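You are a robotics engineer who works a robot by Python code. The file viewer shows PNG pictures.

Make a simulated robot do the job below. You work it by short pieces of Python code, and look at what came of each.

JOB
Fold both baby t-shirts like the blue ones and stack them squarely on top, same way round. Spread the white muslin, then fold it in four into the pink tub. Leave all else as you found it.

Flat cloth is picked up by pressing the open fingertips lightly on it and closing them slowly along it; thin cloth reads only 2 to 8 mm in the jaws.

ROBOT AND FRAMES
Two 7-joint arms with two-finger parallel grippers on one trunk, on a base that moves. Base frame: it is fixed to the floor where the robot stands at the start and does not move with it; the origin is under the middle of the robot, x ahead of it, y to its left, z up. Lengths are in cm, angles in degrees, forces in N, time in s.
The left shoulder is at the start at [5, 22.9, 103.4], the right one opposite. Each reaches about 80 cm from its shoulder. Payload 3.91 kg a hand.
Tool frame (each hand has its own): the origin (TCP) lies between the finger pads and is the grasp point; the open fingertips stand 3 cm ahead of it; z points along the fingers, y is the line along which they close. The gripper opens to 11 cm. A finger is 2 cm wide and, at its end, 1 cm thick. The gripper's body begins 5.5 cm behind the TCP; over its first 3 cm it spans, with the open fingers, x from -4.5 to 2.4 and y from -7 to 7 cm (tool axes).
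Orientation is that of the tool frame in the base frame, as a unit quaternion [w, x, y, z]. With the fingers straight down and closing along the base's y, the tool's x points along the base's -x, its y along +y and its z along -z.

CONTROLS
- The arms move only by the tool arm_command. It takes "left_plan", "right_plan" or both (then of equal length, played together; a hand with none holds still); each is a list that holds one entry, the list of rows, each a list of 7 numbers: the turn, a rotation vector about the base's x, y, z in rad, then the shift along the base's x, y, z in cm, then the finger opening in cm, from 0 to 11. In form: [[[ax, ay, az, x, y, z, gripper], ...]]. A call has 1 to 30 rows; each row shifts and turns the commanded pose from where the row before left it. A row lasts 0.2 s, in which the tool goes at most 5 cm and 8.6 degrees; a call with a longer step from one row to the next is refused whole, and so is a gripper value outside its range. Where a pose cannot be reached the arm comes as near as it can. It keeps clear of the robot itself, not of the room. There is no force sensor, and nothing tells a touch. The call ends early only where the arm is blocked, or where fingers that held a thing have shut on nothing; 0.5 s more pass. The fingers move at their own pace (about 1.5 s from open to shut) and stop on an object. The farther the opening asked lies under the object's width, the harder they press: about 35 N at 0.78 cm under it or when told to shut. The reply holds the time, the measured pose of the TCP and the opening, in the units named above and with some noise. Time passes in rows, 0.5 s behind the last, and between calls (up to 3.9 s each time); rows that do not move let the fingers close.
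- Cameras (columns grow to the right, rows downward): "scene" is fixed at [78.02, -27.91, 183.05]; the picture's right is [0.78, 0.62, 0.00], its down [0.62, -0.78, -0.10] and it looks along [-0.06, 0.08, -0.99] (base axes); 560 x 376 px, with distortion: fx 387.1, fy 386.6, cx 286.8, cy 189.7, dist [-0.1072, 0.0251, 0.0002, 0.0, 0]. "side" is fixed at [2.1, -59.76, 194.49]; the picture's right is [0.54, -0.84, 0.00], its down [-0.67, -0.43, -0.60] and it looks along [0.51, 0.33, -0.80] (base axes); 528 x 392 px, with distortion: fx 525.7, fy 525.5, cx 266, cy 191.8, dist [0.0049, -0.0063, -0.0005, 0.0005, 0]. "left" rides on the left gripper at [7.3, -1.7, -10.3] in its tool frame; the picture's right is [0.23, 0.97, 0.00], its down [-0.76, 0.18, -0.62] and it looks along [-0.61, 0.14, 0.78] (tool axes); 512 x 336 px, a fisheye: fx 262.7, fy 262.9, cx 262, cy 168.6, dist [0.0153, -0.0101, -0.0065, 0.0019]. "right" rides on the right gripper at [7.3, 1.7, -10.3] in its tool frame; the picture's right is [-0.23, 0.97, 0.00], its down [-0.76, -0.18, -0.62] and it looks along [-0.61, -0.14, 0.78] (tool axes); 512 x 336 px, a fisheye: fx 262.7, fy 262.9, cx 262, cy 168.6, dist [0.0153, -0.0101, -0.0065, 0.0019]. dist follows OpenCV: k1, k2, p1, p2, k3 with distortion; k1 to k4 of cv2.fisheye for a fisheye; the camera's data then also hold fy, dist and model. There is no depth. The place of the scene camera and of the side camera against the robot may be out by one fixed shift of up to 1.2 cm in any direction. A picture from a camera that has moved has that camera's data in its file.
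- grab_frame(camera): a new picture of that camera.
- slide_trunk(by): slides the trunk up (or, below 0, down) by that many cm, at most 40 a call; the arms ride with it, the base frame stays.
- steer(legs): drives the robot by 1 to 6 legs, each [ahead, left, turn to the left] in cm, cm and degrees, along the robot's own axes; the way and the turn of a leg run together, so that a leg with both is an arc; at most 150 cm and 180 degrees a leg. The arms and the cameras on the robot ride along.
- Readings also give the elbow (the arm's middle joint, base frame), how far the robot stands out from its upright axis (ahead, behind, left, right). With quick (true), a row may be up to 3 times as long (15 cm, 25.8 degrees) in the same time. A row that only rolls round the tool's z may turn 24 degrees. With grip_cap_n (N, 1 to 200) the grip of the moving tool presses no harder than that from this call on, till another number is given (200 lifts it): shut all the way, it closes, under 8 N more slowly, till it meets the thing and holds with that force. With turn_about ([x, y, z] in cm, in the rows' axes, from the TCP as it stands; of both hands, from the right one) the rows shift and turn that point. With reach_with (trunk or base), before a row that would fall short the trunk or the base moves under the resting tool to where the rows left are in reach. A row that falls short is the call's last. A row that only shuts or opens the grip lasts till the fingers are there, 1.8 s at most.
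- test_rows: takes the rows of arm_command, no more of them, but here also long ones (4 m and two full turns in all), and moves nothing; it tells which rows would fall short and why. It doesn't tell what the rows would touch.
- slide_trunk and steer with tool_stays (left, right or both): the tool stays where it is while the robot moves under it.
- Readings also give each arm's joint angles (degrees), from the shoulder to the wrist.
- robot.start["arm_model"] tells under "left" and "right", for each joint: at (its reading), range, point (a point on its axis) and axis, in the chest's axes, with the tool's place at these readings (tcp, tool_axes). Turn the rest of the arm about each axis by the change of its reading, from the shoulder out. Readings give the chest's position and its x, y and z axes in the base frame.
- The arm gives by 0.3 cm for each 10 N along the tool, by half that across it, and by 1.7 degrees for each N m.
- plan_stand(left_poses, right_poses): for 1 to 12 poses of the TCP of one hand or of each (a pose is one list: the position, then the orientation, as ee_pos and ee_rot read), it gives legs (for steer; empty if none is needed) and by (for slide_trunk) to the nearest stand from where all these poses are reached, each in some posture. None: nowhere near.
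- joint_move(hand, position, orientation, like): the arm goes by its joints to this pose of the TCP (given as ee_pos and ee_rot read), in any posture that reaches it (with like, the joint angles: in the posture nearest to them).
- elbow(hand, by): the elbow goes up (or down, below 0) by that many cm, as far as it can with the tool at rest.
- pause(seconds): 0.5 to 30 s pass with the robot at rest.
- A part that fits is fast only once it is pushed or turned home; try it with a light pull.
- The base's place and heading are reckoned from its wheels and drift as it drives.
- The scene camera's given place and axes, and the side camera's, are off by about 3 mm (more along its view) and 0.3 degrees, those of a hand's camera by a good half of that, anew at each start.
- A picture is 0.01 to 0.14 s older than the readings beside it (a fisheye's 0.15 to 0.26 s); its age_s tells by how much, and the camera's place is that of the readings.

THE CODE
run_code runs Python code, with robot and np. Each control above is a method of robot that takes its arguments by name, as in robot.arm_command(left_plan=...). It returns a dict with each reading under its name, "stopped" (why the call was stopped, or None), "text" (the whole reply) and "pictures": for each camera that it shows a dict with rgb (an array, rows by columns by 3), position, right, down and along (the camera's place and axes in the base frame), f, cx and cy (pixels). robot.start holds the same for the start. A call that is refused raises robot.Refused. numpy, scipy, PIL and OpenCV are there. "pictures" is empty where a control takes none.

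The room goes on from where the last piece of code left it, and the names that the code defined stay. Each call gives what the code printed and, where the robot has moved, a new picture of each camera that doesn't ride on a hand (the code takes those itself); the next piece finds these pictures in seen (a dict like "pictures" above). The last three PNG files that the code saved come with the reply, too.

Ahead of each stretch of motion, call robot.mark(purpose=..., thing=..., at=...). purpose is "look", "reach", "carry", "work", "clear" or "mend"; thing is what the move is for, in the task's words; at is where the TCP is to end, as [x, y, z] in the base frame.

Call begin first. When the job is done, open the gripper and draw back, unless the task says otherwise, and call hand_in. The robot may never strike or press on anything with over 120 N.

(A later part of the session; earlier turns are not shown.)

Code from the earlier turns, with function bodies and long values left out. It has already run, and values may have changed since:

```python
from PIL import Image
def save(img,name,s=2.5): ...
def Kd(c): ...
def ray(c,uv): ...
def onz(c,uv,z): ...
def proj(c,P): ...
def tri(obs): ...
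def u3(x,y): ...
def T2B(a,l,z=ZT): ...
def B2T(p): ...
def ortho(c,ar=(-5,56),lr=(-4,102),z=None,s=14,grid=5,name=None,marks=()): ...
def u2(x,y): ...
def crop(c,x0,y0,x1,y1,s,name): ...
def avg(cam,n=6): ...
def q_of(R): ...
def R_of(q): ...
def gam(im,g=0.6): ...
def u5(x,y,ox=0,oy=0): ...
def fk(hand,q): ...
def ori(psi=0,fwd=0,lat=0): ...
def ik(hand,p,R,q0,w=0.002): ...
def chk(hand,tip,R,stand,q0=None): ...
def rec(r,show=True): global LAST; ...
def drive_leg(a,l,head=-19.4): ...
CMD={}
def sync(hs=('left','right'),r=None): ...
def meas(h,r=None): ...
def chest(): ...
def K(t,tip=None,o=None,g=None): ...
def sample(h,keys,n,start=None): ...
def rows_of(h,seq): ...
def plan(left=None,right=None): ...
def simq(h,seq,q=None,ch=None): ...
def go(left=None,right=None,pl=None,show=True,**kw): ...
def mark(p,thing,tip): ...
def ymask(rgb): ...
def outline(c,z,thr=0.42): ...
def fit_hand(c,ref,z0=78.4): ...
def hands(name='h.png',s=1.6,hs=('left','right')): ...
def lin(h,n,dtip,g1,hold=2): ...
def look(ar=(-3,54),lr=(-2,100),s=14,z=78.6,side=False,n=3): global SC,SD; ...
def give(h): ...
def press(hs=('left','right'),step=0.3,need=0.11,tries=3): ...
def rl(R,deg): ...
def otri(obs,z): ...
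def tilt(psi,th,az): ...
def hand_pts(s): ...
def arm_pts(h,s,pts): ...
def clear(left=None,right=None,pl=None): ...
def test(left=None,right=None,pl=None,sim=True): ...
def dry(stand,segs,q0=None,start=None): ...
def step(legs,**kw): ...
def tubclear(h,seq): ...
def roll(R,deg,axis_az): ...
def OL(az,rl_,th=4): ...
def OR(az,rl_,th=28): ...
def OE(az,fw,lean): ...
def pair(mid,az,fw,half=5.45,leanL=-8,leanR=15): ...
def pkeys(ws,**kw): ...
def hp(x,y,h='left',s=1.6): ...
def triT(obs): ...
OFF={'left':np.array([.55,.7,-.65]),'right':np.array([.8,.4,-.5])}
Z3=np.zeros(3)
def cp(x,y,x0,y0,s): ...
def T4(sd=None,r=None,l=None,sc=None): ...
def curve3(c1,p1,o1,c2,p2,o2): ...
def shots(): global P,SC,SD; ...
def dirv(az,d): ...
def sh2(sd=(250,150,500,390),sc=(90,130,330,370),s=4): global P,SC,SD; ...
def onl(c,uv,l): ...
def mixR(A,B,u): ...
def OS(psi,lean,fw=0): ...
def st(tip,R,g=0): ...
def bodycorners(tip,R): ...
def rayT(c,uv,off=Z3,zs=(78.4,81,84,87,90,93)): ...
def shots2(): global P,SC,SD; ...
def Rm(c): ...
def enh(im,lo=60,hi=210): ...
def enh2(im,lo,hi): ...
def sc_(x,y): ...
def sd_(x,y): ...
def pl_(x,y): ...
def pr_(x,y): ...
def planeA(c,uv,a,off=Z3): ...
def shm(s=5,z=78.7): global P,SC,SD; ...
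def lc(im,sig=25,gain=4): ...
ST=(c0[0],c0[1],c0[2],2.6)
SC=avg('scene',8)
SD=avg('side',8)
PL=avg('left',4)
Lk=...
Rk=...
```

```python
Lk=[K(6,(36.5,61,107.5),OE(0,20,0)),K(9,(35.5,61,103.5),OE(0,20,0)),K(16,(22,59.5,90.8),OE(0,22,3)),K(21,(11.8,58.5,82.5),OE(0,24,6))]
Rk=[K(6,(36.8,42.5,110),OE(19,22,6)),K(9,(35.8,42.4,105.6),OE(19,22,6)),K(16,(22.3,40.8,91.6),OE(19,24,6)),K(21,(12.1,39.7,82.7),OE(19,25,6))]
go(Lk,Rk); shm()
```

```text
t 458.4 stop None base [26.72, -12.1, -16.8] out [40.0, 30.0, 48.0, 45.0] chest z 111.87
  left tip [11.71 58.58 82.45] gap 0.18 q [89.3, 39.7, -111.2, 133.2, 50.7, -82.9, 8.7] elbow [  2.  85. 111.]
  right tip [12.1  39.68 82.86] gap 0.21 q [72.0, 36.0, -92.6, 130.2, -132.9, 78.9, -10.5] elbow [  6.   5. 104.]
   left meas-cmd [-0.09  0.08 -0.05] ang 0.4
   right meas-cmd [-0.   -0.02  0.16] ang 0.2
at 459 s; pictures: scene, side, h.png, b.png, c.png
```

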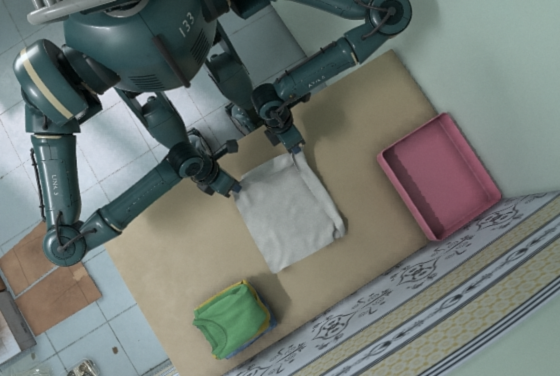

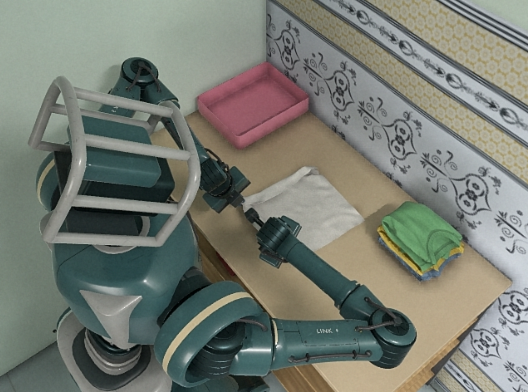

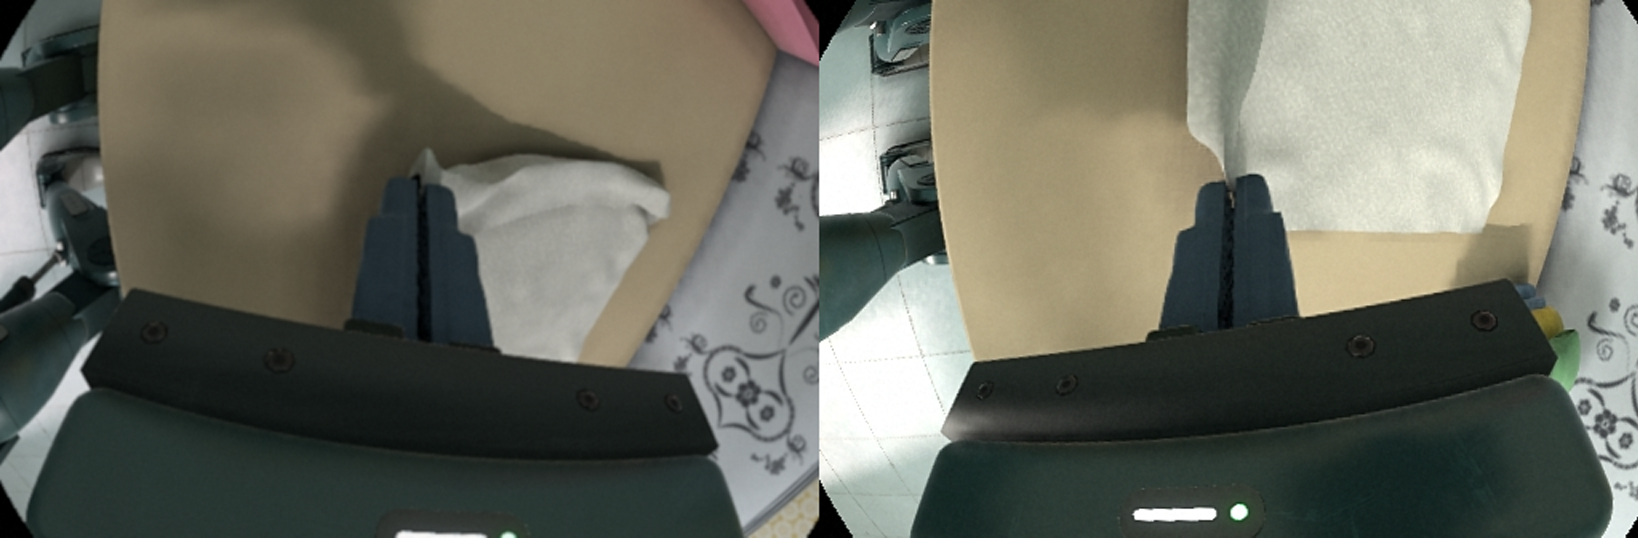

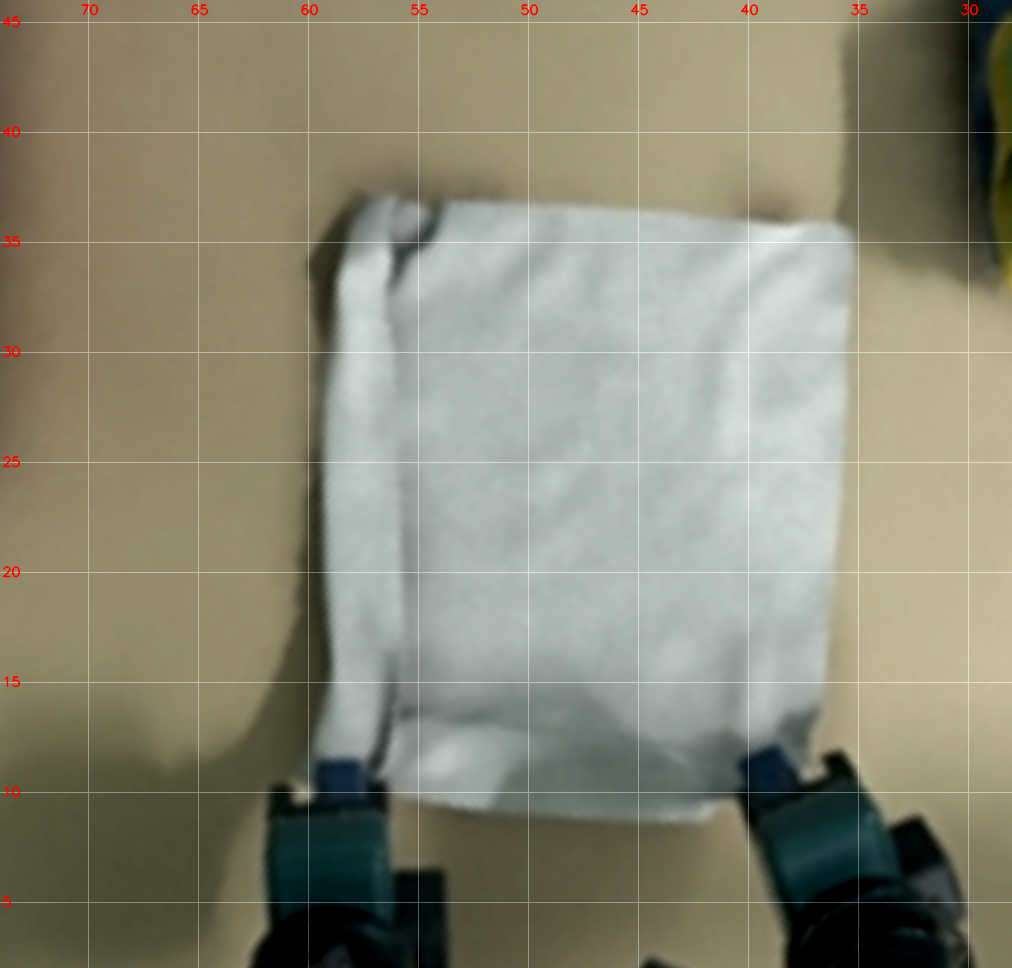

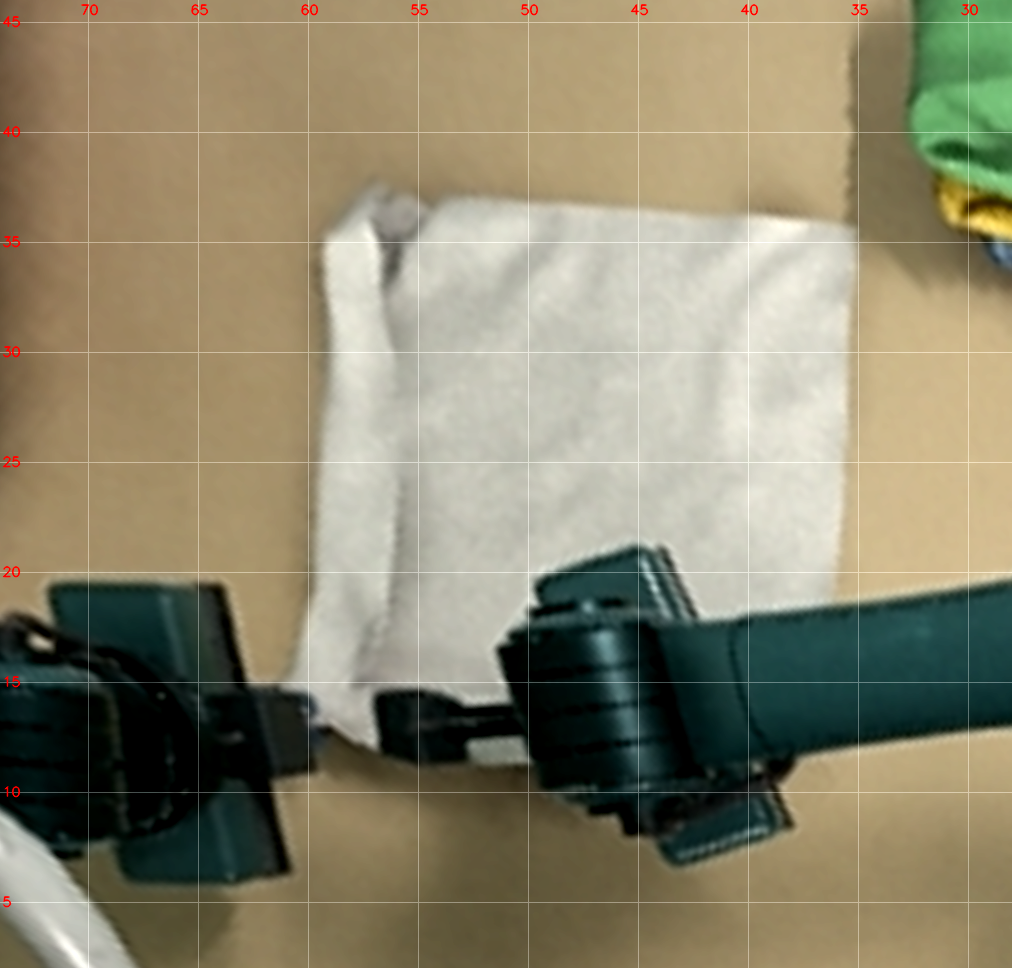

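```python
mark('clear','white muslin',(14,60,88))
Lk=[K(4,(11.3,58.5,82.5),OE(0,24,6),3.0),K(6,(10,58.8,84.5),OE(0,22,6),3.0),K(9,(13,60,89),OE(0,12,6),3.0)]
Rk=[K(4,(11.6,39.6,82.7),OE(19,25,6),3.0),K(6,(10.2,39,84.7),OE(17,23,6),3.0),K(9,(12,35,89),OE(10,14,6),3.0)]
test(Lk,Rk); go(Lk,Rk); shm()
```

```text
left rows 9 max step 2.58 max turn 3.3
  ik err 0.0 end q [  98.   43. -102.  126.   78.  -86.   -8.] elbow l range 85 87 end elbow [  1.  87. 115.]
right rows 9 max step 2.68 max turn 3.8
  ik err 0.0 end q [  79.   42.  -82.  130. -109.   87.  -11.] elbow l range 2 5 end elbow [  5.   2. 108.]
every row is in reach
clear: arms 5.4 (row 0), left wall 5.5, back wall 33.8, lowest body z 87.5
t 461.8 stop None base [26.72, -12.1, -16.8] out [43.0, 30.0, 49.0, 48.0] chest z 111.94
  left tip [12.86 59.94 88.91] gap 2.99 q [98.5, 43.0, -102.6, 126.1, 78.3, -84.5, -8.3] elbow [  1.  87. 115.]
  right tip [11.95 35.06 89.06] gap 2.97 q [78.9, 41.8, -82.1, 130.3, -108.8, 87.2, -10.9] elbow [  5.   2. 108.]
   left meas-cmd [-0.14 -0.06 -0.09] ang 0.5
   right meas-cmd [-0.05  0.06  0.06] ang 0.2
at 462 s; pictures: scene, side, h.png, b.png, c.png
```

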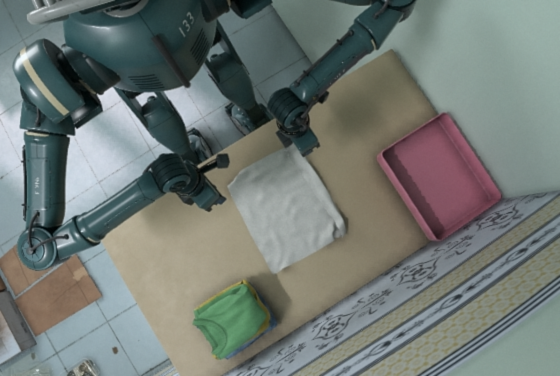

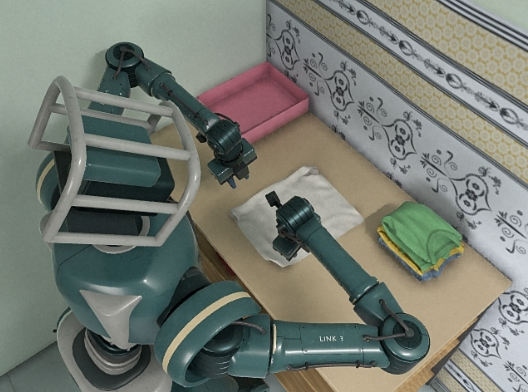

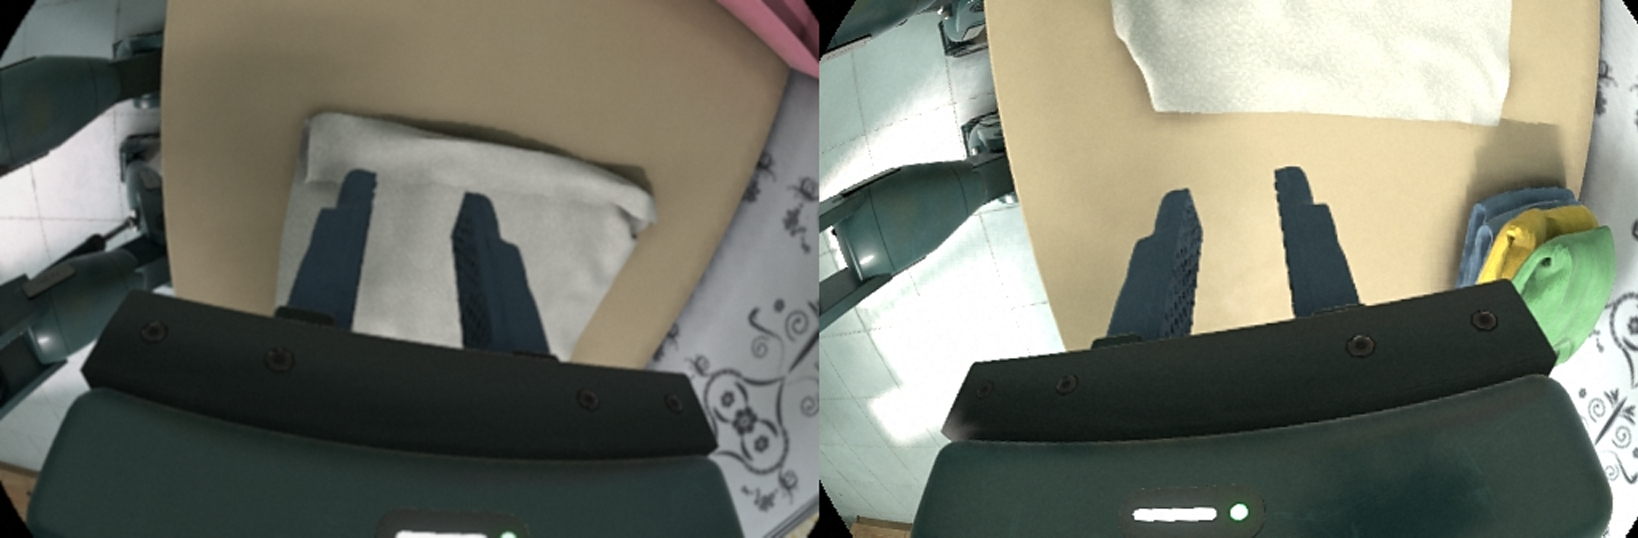

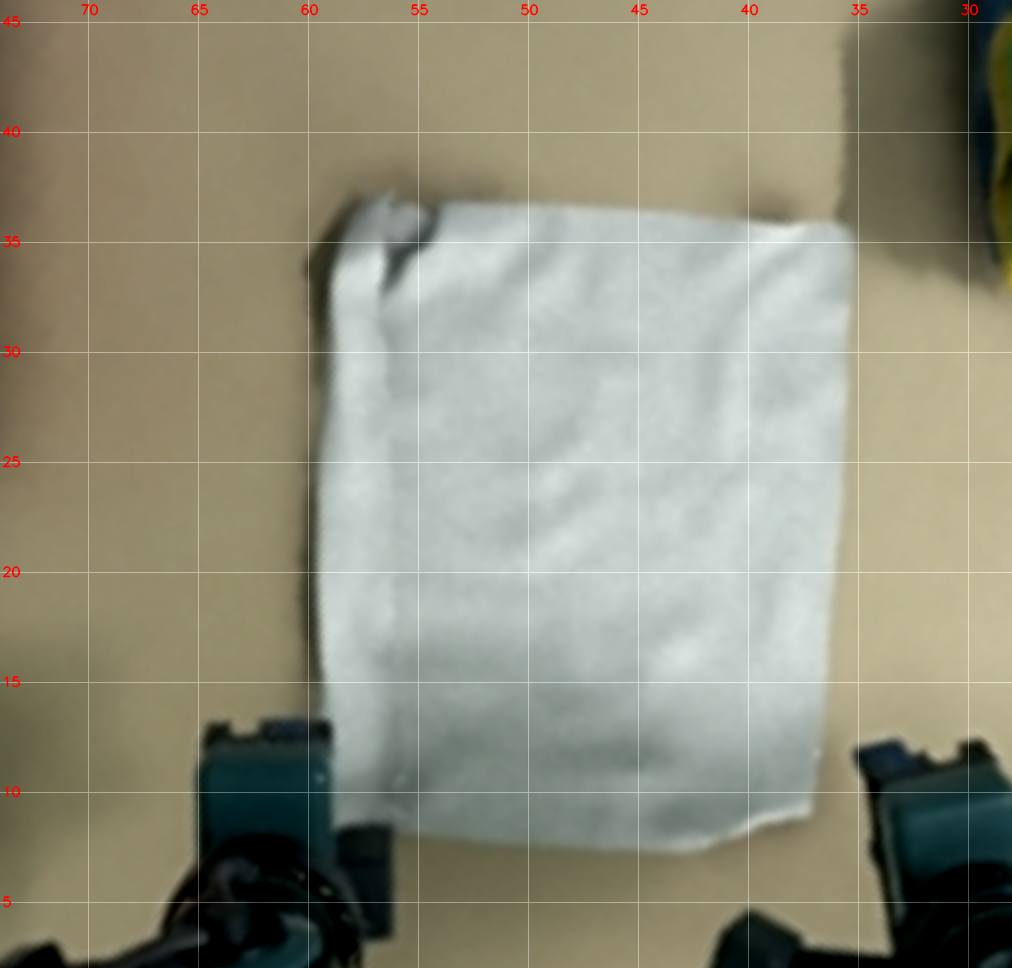

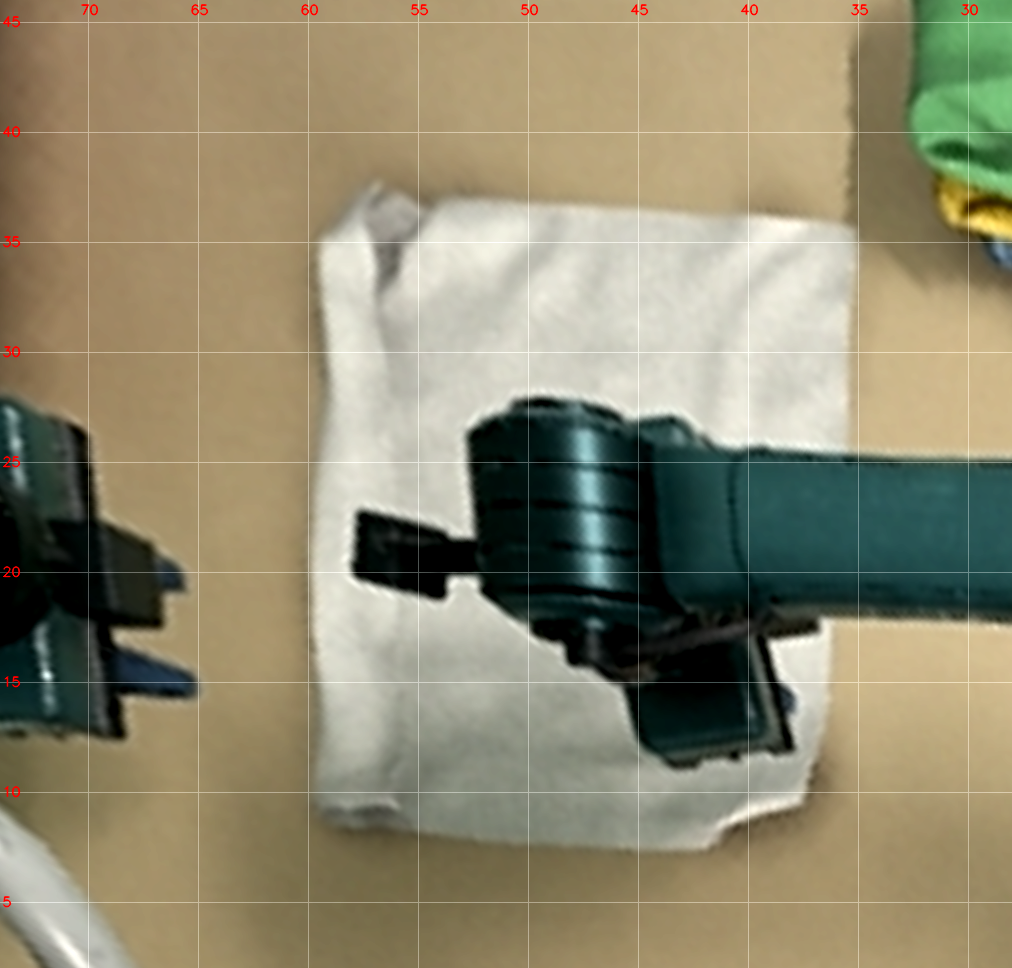

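```python
RL2=OS(-180,0,17); RR2=OS(-180,2,5)
Lk=[K(7,(27,48,89),mixR(CMD['left']['R'],RL2,0.6),2.8),K(12,(34.3,37.3,83),RL2,2.8)]
Rk=[K(7,(11,36,88),mixR(CMD['right']['R'],RR2,0.58),2.8),K(13,(10.9,38.4,83),RR2,2.8)]
test(Lk,Rk)
def pairk(ws,dist):
    "(t, mid, az of right->left, fw along the sheet normal az-90)"
    Lk=[];Rk=[]
    for t,mid,az,RL_,RR_ in ws:
        e=dirv(az,dist/2); Lk.append(K(t,np.array(mid)+e,RL_)); Rk.append(K(t,np.array(mid)-e+[0,0,.25],RR_))
    return Lk,Rk
s1=([K(3,(34.3,37.1,77.8),RL2)],[K(3,(10.9,38.4,78),RR2)])
s2=pairk([(4,(22.6,42,88),5,OS(-175,0,15),OS(-175,2,5)),(9,(21,48,103),35,ori(-145,12,0),ori(-145,6,4)),(16,(14,50,109),90,OE(0,5,0),OE(0,6,6))],23.4)
s3=pairk([(3,(10,50,105),90,OE(0,3,0),OE(0,4,6)),(16,(34,50,81.5),90,OE(0,-4,-5),OE(0,2,8))],23.4)
dry(ST,[(Lk,Rk),s1,s2,s3]);
```

```text
left rows 13 max step 3.11 max turn 7.7
  ik err 0.0 end q [  87.  -10. -103.   46.   82.  -69. -123.] elbow l range 60 85 end elbow [  9.  60. 110.]
right rows 13 max step 1.24 max turn 8.4
  ik err 0.0 end q [  66.   29.  -79.  119. -114.   97.   89.] elbow l range 2 8 end elbow [  7.   8. 101.]
every row is in reach
clear: arms 2.8 (row 9), left wall 7.3, back wall 11.7, lowest body z 90.1
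seg: arms 2.8(row 9) lwall 7.3 bwall 11.7 | left err 0.00 q [87, -10, -103, 46, 82, -69, -123] | right err 0.00 q [66, 29, -79, 119, -114, 97, 89]
seg: arms 3.6(row 2) lwall 29.7 bwall 11.7 | left err 0.00 q [81, -13, -105, 40, 80, -64, -124] | right err 0.00 q [61, 29, -83, 116, -121, 92, 87]
seg: arms 4.1(row 0) lwall 5.1 bwall 11.4 | left err 0.00 q [121, 45, -92, 108, 113, -100, -27] | right err 0.00 q [95, 24, -59, 106, -81, 114, -4]
seg: arms 10.3(row 0) lwall 3.1 bwall 9.8 | left err 0.00 q [86, 17, -101, 45, 102, -80, -66] | right err 0.00 q [74, 13, -75, 56, -105, 84, -47]
at 462 s; pictures: scene, side
```

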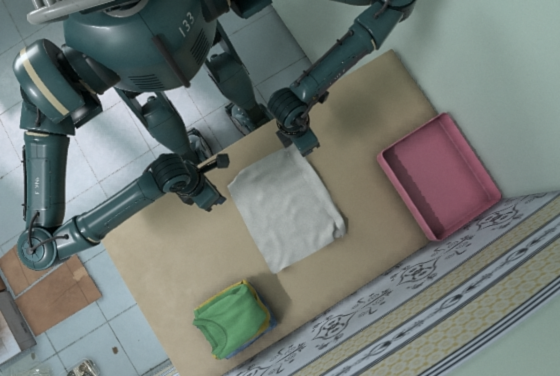

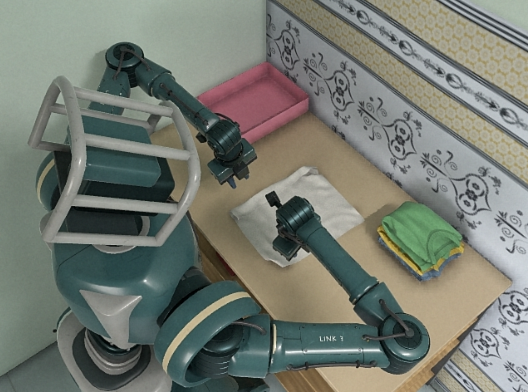

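```python
RL2=OS(-180,1,15); RR2=OS(-180,2,11)
Lk=[K(7,(29,49,89),mixR(CMD['left']['R'],RL2,0.6),2.8),K(13,(34.3,37.4,83),RL2,2.8)]
Rk=[K(7,(10.5,36,87.5),mixR(CMD['right']['R'],RR2,0.56),2.8),K(13,(10.9,38.4,83),RR2,2.8)]
test(Lk,Rk)
mark('reach','white muslin, right corners',(22,38,78))
go(Lk,Rk)
PL=avg('left',4); PR=avg('right',4)
Image.fromarray(enh(ortho(PL,(26,44),(26,46),z=77.7,s=45,grid=2),50,220)).save('a.png'); Image.fromarray(enh(ortho(PR,(2,20),(28,48),z=77.9,s=45,grid=2),50,255)).save('b.png')
```

```text
left rows 13 max step 3.25 max turn 7.7
  ik err 0.0 end q [  86.  -12. -102.   41.   83.  -71. -126.] elbow l range 59 85 end elbow [  8.  59. 109.]
right rows 13 max step 1.12 max turn 8.0
  ik err 0.0 end q [  63.   29.  -78.  123. -122.   99.   91.] elbow l range 2 8 end elbow [  6.   8. 100.]
every row is in reach
clear: arms 5.6 (row 12), left wall 7.4, back wall 11.2, lowest body z 90.2
t 465.0 stop None base [26.72, -12.1, -16.8] out [66.0, 30.0, 30.0, 42.0] chest z 112.03
  left tip [34.1  37.36 82.94] gap 2.99 q [85.9, -11.9, -102.2, 41.9, 83.3, -71.1, -126.0] elbow [  8.  59. 109.]
  right tip [10.87 38.53 83.01] gap 2.97 q [63.7, 28.7, -79.0, 123.0, -121.7, 98.7, 91.6] elbow [  6.   8. 100.]
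   left meas-cmd [-0.2  -0.04 -0.06] ang 0.4
   right meas-cmd [-0.03  0.13  0.01] ang 0.4
at 465 s; pictures: scene, side, a.png, b.png
```

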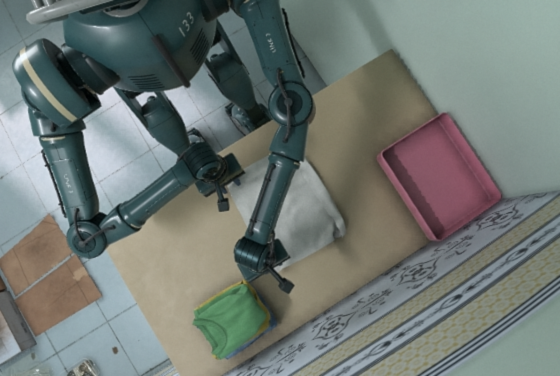

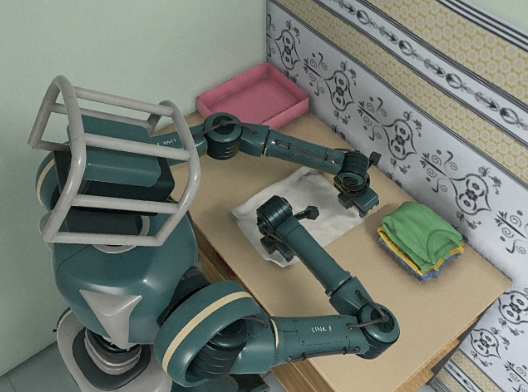

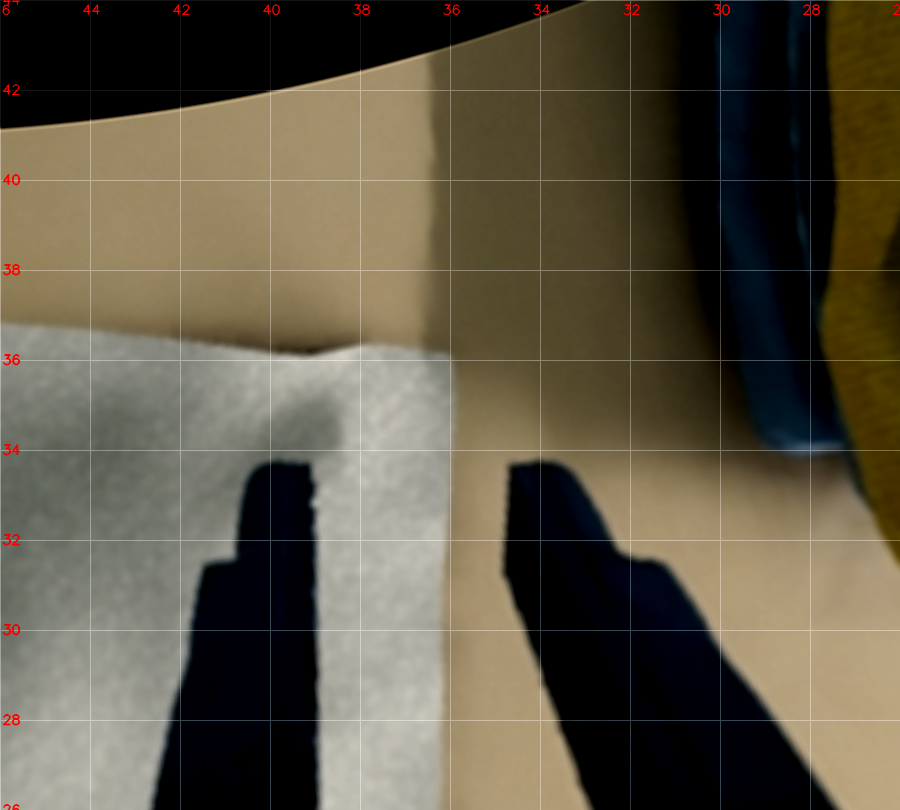

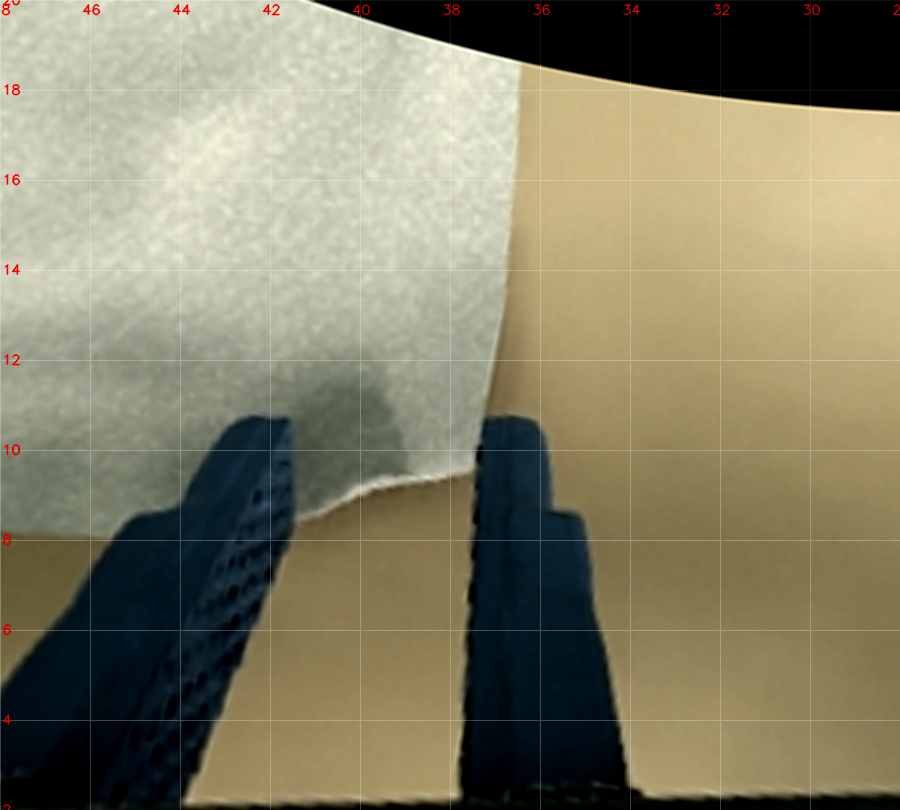

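```python
go([K(4,(34.8,37.25,78.05),RL2)],[K(4,(11.6,38.3,78.25),RR2)])
press(('left','right'),step=0.2,need=0.12,tries=4)
P=hands('a.png')
mark('work','white muslin: spread',(34,50,81.5))
go(pl={'left':lin('left',6,(0,0.9,0.03),0,2),'right':lin('right',6,(0,0.9,0.03),0,2)})
go([K(3,(34.8,40.2,83),OS(-180,1,15))],[K(3,(11.6,40.6,83.2),OS(-180,2,10))])
P=hands('h.png')
```

```text
t 466.5 stop None base [26.72, -12.1, -16.8] out [66.0, 30.0, 30.0, 42.0] chest z 112.03
  left tip [34.64 37.27 77.99] gap 2.99 q [79.6, -16.1, -102.9, 31.9, 81.0, -66.9, -130.2] elbow [  7.  57. 106.]
  right tip [11.62 38.36 78.28] gap 2.77 q [59.6, 29.4, -82.9, 118.8, -127.9, 92.9, 88.8] elbow [ 5.  8. 98.]
   left meas-cmd [-0.16  0.02 -0.06] ang 0.3
   right meas-cmd [0.02 0.06 0.03] ang 0.2
{'left': (0.24, array([34.73, 37.22, 77.89])), 'right': (0.26, array([11.58, 38.39, 78.11]))}
t 469.2 stop None base [26.72, -12.1, -16.8] out [66.0, 30.0, 30.0, 41.0] chest z 112.03
  left tip [34.65 37.95 77.92] gap 0.24 q [79.7, -14.2, -102.9, 34.7, 80.3, -66.6, -129.3] elbow [  8.  58. 106.]
  right tip [11.56 39.23 78.11] gap 0.19 q [59.6, 27.6, -83.3, 117.6, -128.5, 93.3, 89.2] elbow [ 6.  9. 98.]
   left meas-cmd [-0.15 -0.2   0.24] ang 0.4
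   right meas-cmd [-0.04  0.03  0.23] ang 0.1
t 470.2 stop None base [26.72, -12.09, -16.8] out [66.0, 30.0, 30.0, 40.0] chest z 112.03
  left tip [34.61 40.24 82.93] gap 0.22 q [85.6, -6.4, -100.2, 47.5, 80.5, -71.5, -125.7] elbow [  9.  62. 109.]
  right tip [11.55 40.71 83.29] gap 0.19 q [64.1, 24.2, -78.2, 118.6, -120.9, 99.6, 90.9] elbow [  7.  10. 100.]
   left meas-cmd [-0.19  0.04 -0.07] ang 0.2
   right meas-cmd [-0.05  0.11  0.09] ang 0.1
at 470 s; pictures: scene, side, a.png, h.png
```

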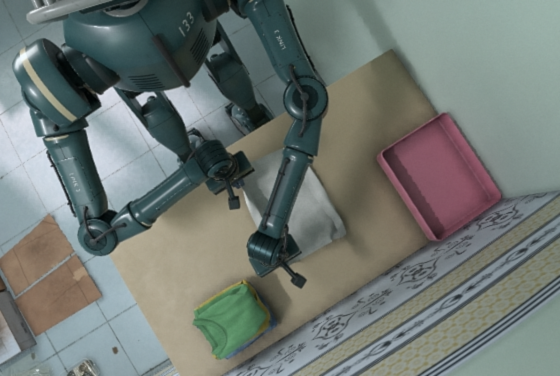

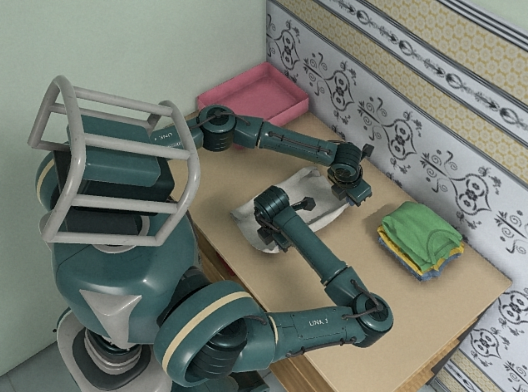

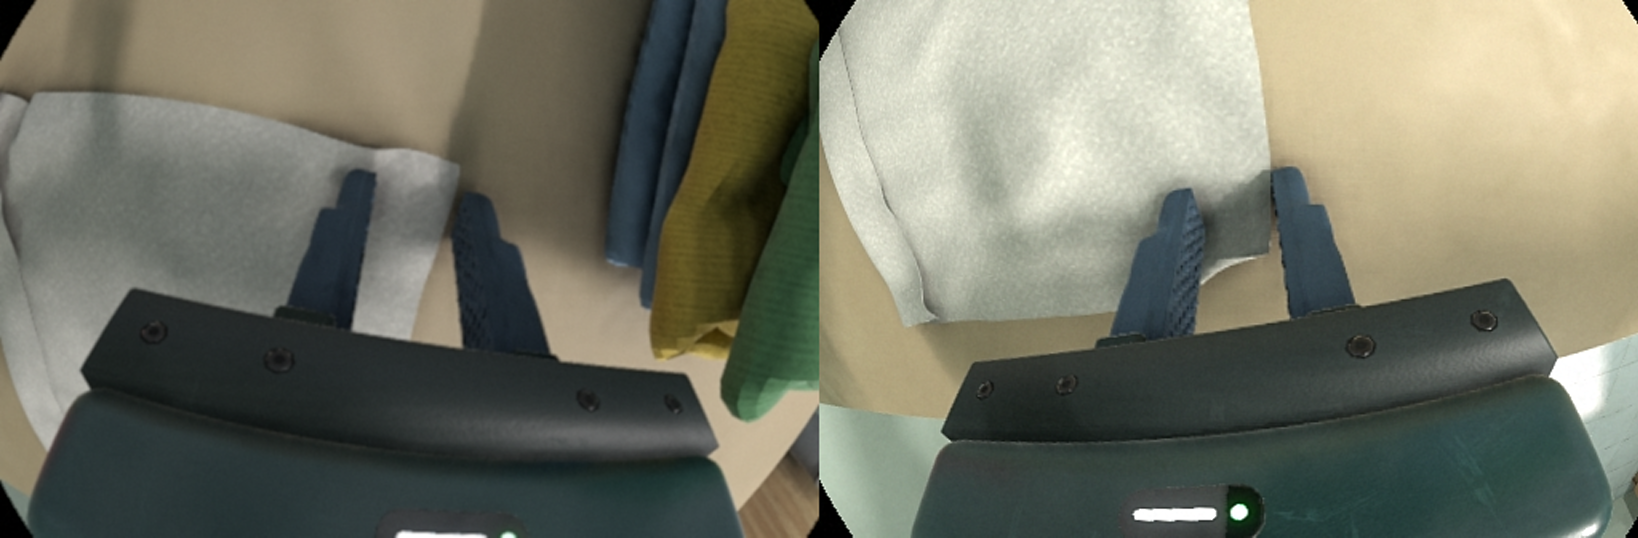

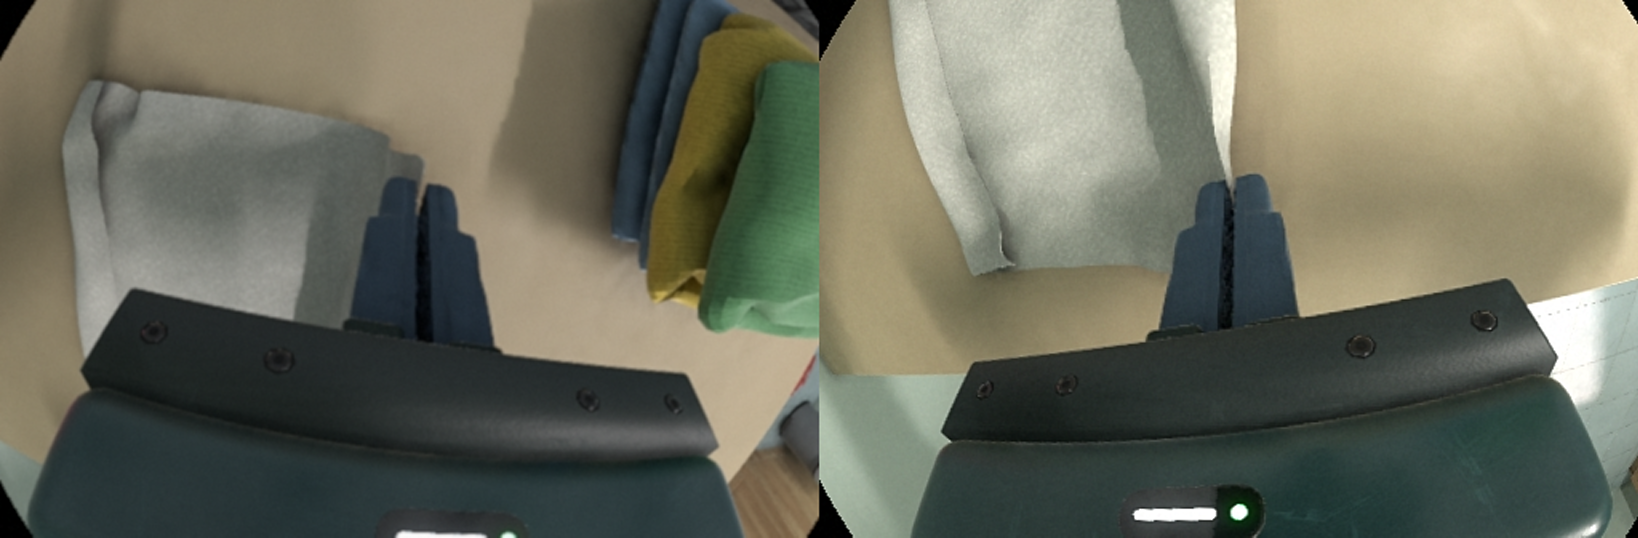

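```python
Lk,Rk=pairk([(4,(23,45,93),5,ori(-175,13,0),ori(-175,10,3)),(9,(21.5,49,104.5),32,ori(-148,12,0),ori(-148,10,6)),(17,(16,50,109.5),90,OE(0,6,2),OE(0,12,12))],23.1)
test(Lk,Rk); go(Lk,Rk)
robot.pause(seconds=1.0)
SC=avg('scene',4); SD=avg('side',4); P=hands('h.png')
Image.fromarray(enh(crop(SC,180,90,370,260,5,'b.png'),30,200)).save('b.png'); Image.fromarray(enh(crop(SD,200,90,390,280,5,'c.png'),30,200)).save('c.png')
```

```text
left rows 17 max step 3.42 max turn 7.3
  ik err 0.0 end q [ 117.   41.  -88.  104.  109. -103.  -28.] elbow l range 63 86 end elbow [ -1.  86. 123.]
right rows 17 max step 2.88 max turn 7.4
  ik err 0.0 end q [ 89.  25. -52. 108. -90. 113.  -7.] elbow l range 10 15 end elbow [ 10.  10. 113.]
every row is in reach
clear: arms 5.7 (row 0), left wall 6.3, back wall 10.6, lowest body z 92.9
t 474.4 stop None base [26.72, -12.09, -16.8] out [47.0, 30.0, 48.0, 44.0] chest z 111.43
  left tip [ 15.87  61.51 109.4 ] gap 0.22 q [116.2, 41.5, -85.8, 103.7, 108.6, -104.4, -27.9] elbow [ -1.  86. 122.]
  right tip [ 15.98  38.5  109.77] gap 0.19 q [104.5, 31.3, -69.5, 107.7, -79.4, 99.0, -8.3] elbow [  7.   7. 119.]
   left meas-cmd [-0.13 -0.04 -0.1 ] ang 0.4
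   right meas-cmd [-0.02  0.05  0.02] ang 0.5
at 476 s; pictures: scene, side, h.png, b.png, c.png
```

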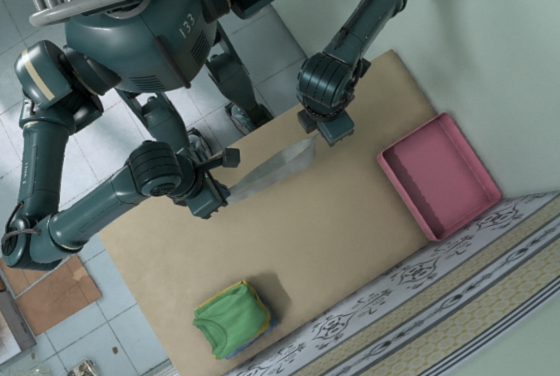

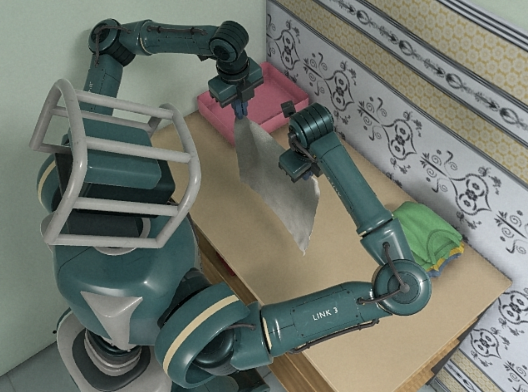

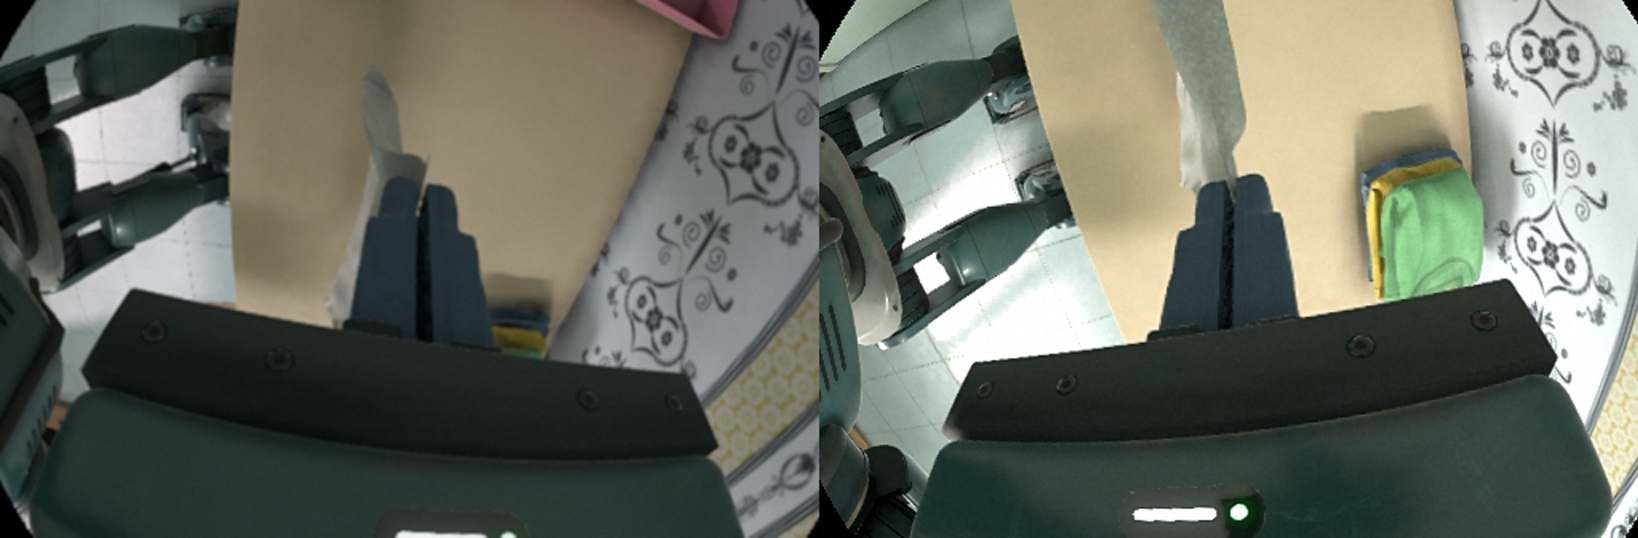

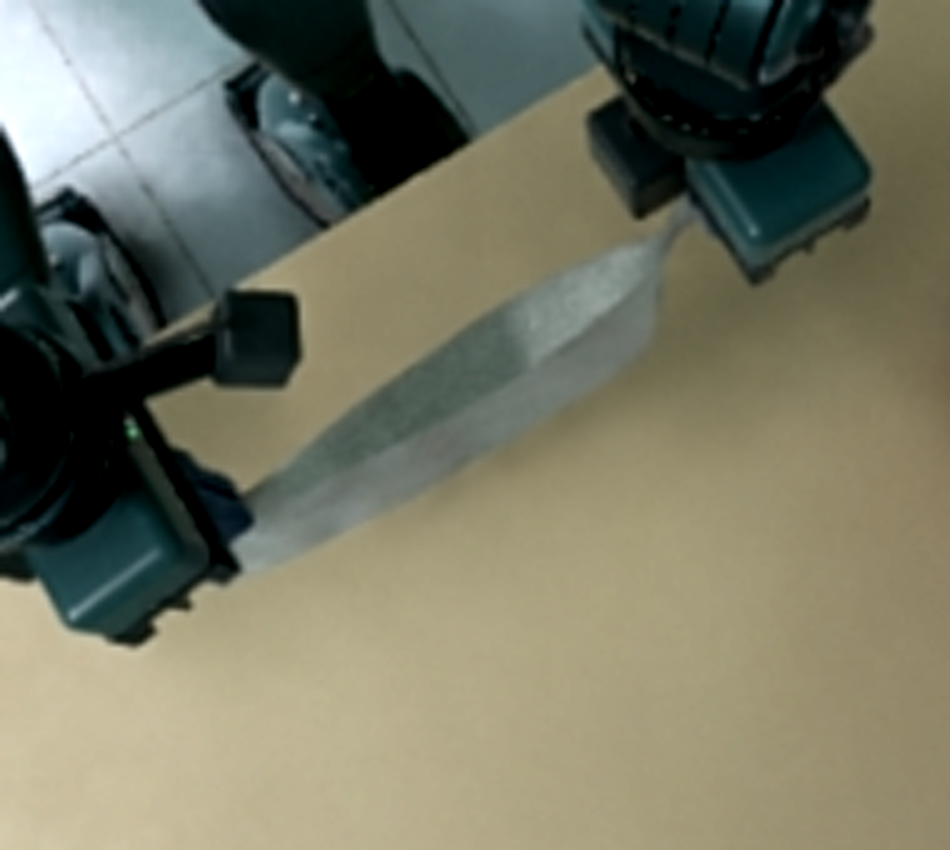

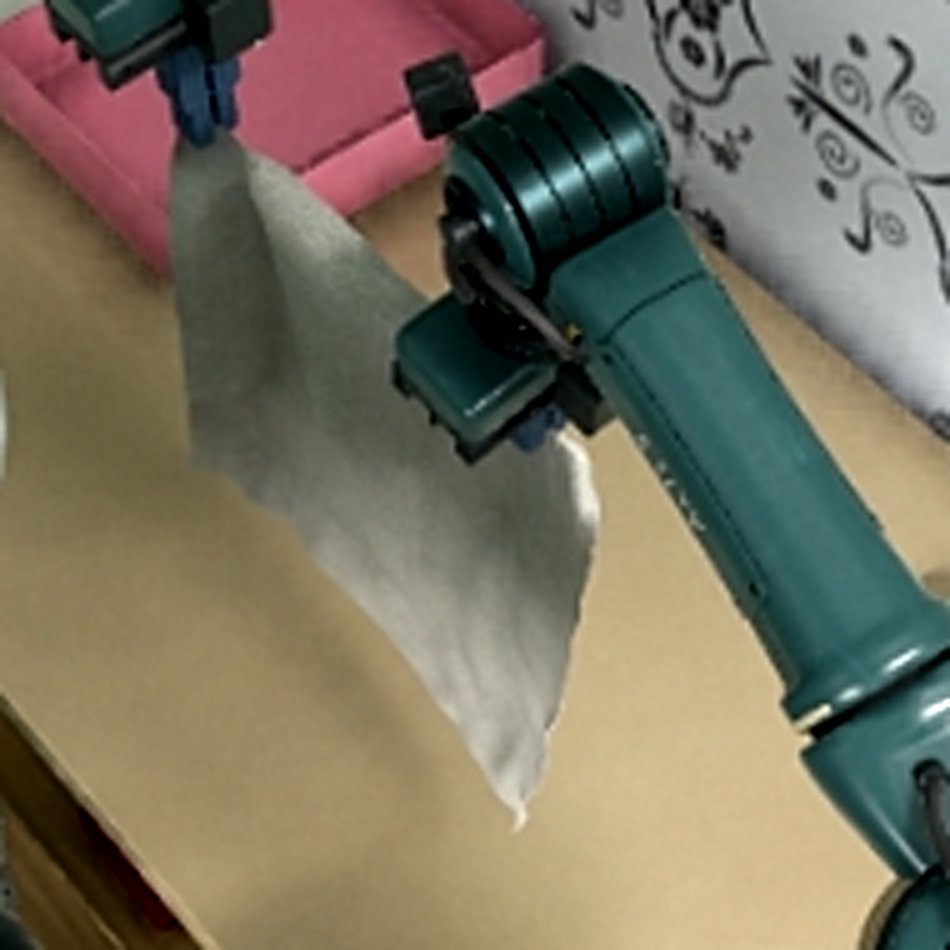

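```python
for nm,xy in (('BL',(192,460)),('Bm',(350,600)),('BR',(518,828))):
    print(nm,[planeA(SD,cp(*xy,200,90,5),a).tolist() for a in (13,15,17)])
print(triT([(SD,cp(192,460,200,90,5),Z3),(P['left'],hp(372,66),OFF['left'])]),triT([(SD,cp(518,828,200,90,5),Z3),(P['right'],hp(1181,185,'right'),OFF['right'])]))
Lk,Rk=pairk([(4,(9.5,50.3,106),90,OE(0,2,8),OE(0,6,10)),(7,(12,50.5,102),90,OE(0,2,8),OE(0,5,10)),(14,(24.5,50.8,90.5),90,OE(0,-3,2),OE(0,2,9)),(19,(34.3,51,81.3),90,OE(0,-8,-3),OE(0,-1,8))],23.1)
test(Lk,Rk)
```

```text
BL [[13.0, 60.4, 87.6], [15.0, 63.4, 82.9], [17.0, 66.5, 78.3]]
Bm [[13.0, 47.2, 89.7], [15.0, 49.6, 85.2], [17.0, 52.1, 80.7]]
BR [[13.0, 34.2, 85.3], [15.0, 36.1, 80.6], [17.0, 38.0, 75.9]]
(array([13.5, 61. , 86.5]), [0.08, 0.08]) (array([12.8, 33.9, 86. ]), [0.04, 0.04])
left rows 19 max step 2.82 max turn 1.8
  ik err 0.0 end q [ 84.  11. -97.  32.  99. -87. -72.] elbow l range 71 87 end elbow [  9.  71. 108.]
right rows 19 max step 2.8 max turn 1.6
  ik err 0.0 end q [ 80.  10. -86.  48. -92.  81. -49.] elbow l range 6 18 end elbow [ 11.  18. 106.]
every row is in reach
clear: arms 7.9 (row 3), left wall 5.4, back wall 8.6, lowest body z 88.8
at 478 s; pictures: scene, side
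```

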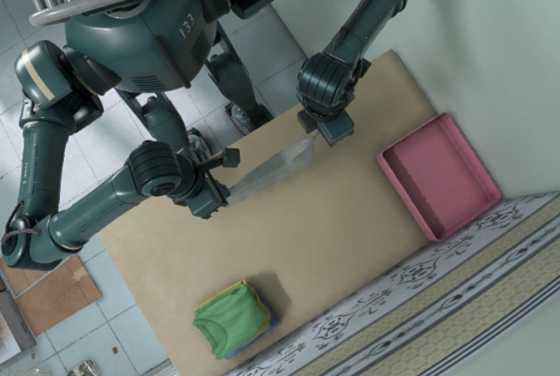

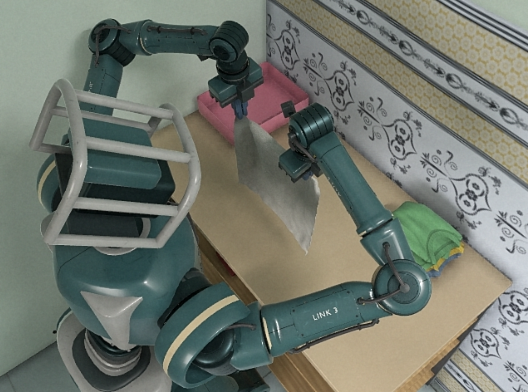

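```python
Lk,Rk=pairk([(4,(10.8,50.6,105.5),90,OE(0,2,8),OE(0,6,10)),(7,(12.2,50.8,101.2),90,OE(0,2,8),OE(0,5,10)),(14,(24,51.1,90),90,OE(0,-3,2),OE(0,2,9)),(19,(34.0,51.3,80.8),90,OE(0,-8,-3),OE(0,-1,8))],23.1)
test(Lk,Rk); go(Lk,Rk); shm()
```

```text
left rows 19 max step 2.9 max turn 1.8
  ik err 0.0 end q [ 83.  12. -97.  34.  99. -87. -71.] elbow l range 72 87 end elbow [  8.  72. 108.]
right rows 19 max step 2.88 max turn 1.6
  ik err 0.0 end q [ 79.  10. -86.  49. -93.  80. -49.] elbow l range 6 18 end elbow [ 11.  18. 106.]
every row is in reach
clear: arms 7.9 (row 3), left wall 5.3, back wall 8.9, lowest body z 88.3
t 482.9 stop None base [26.72, -12.1, -16.8] out [68.0, 30.0, 34.0, 32.0] chest z 111.41
  left tip [33.88 62.86 80.82] gap 0.22 q [83.7, 12.6, -97.7, 34.6, 99.5, -86.4, -71.1] elbow [  8.  72. 108.]
  right tip [33.97 39.81 81.19] gap 0.19 q [79.1, 9.7, -85.1, 49.3, -93.7, 80.7, -48.5] elbow [ 11.  18. 106.]
   left meas-cmd [-0.12  0.01  0.02] ang 0.1
   right meas-cmd [-0.03  0.06  0.14] ang 0.3
at 483 s; pictures: scene, side, h.png, b.png, c.png
```

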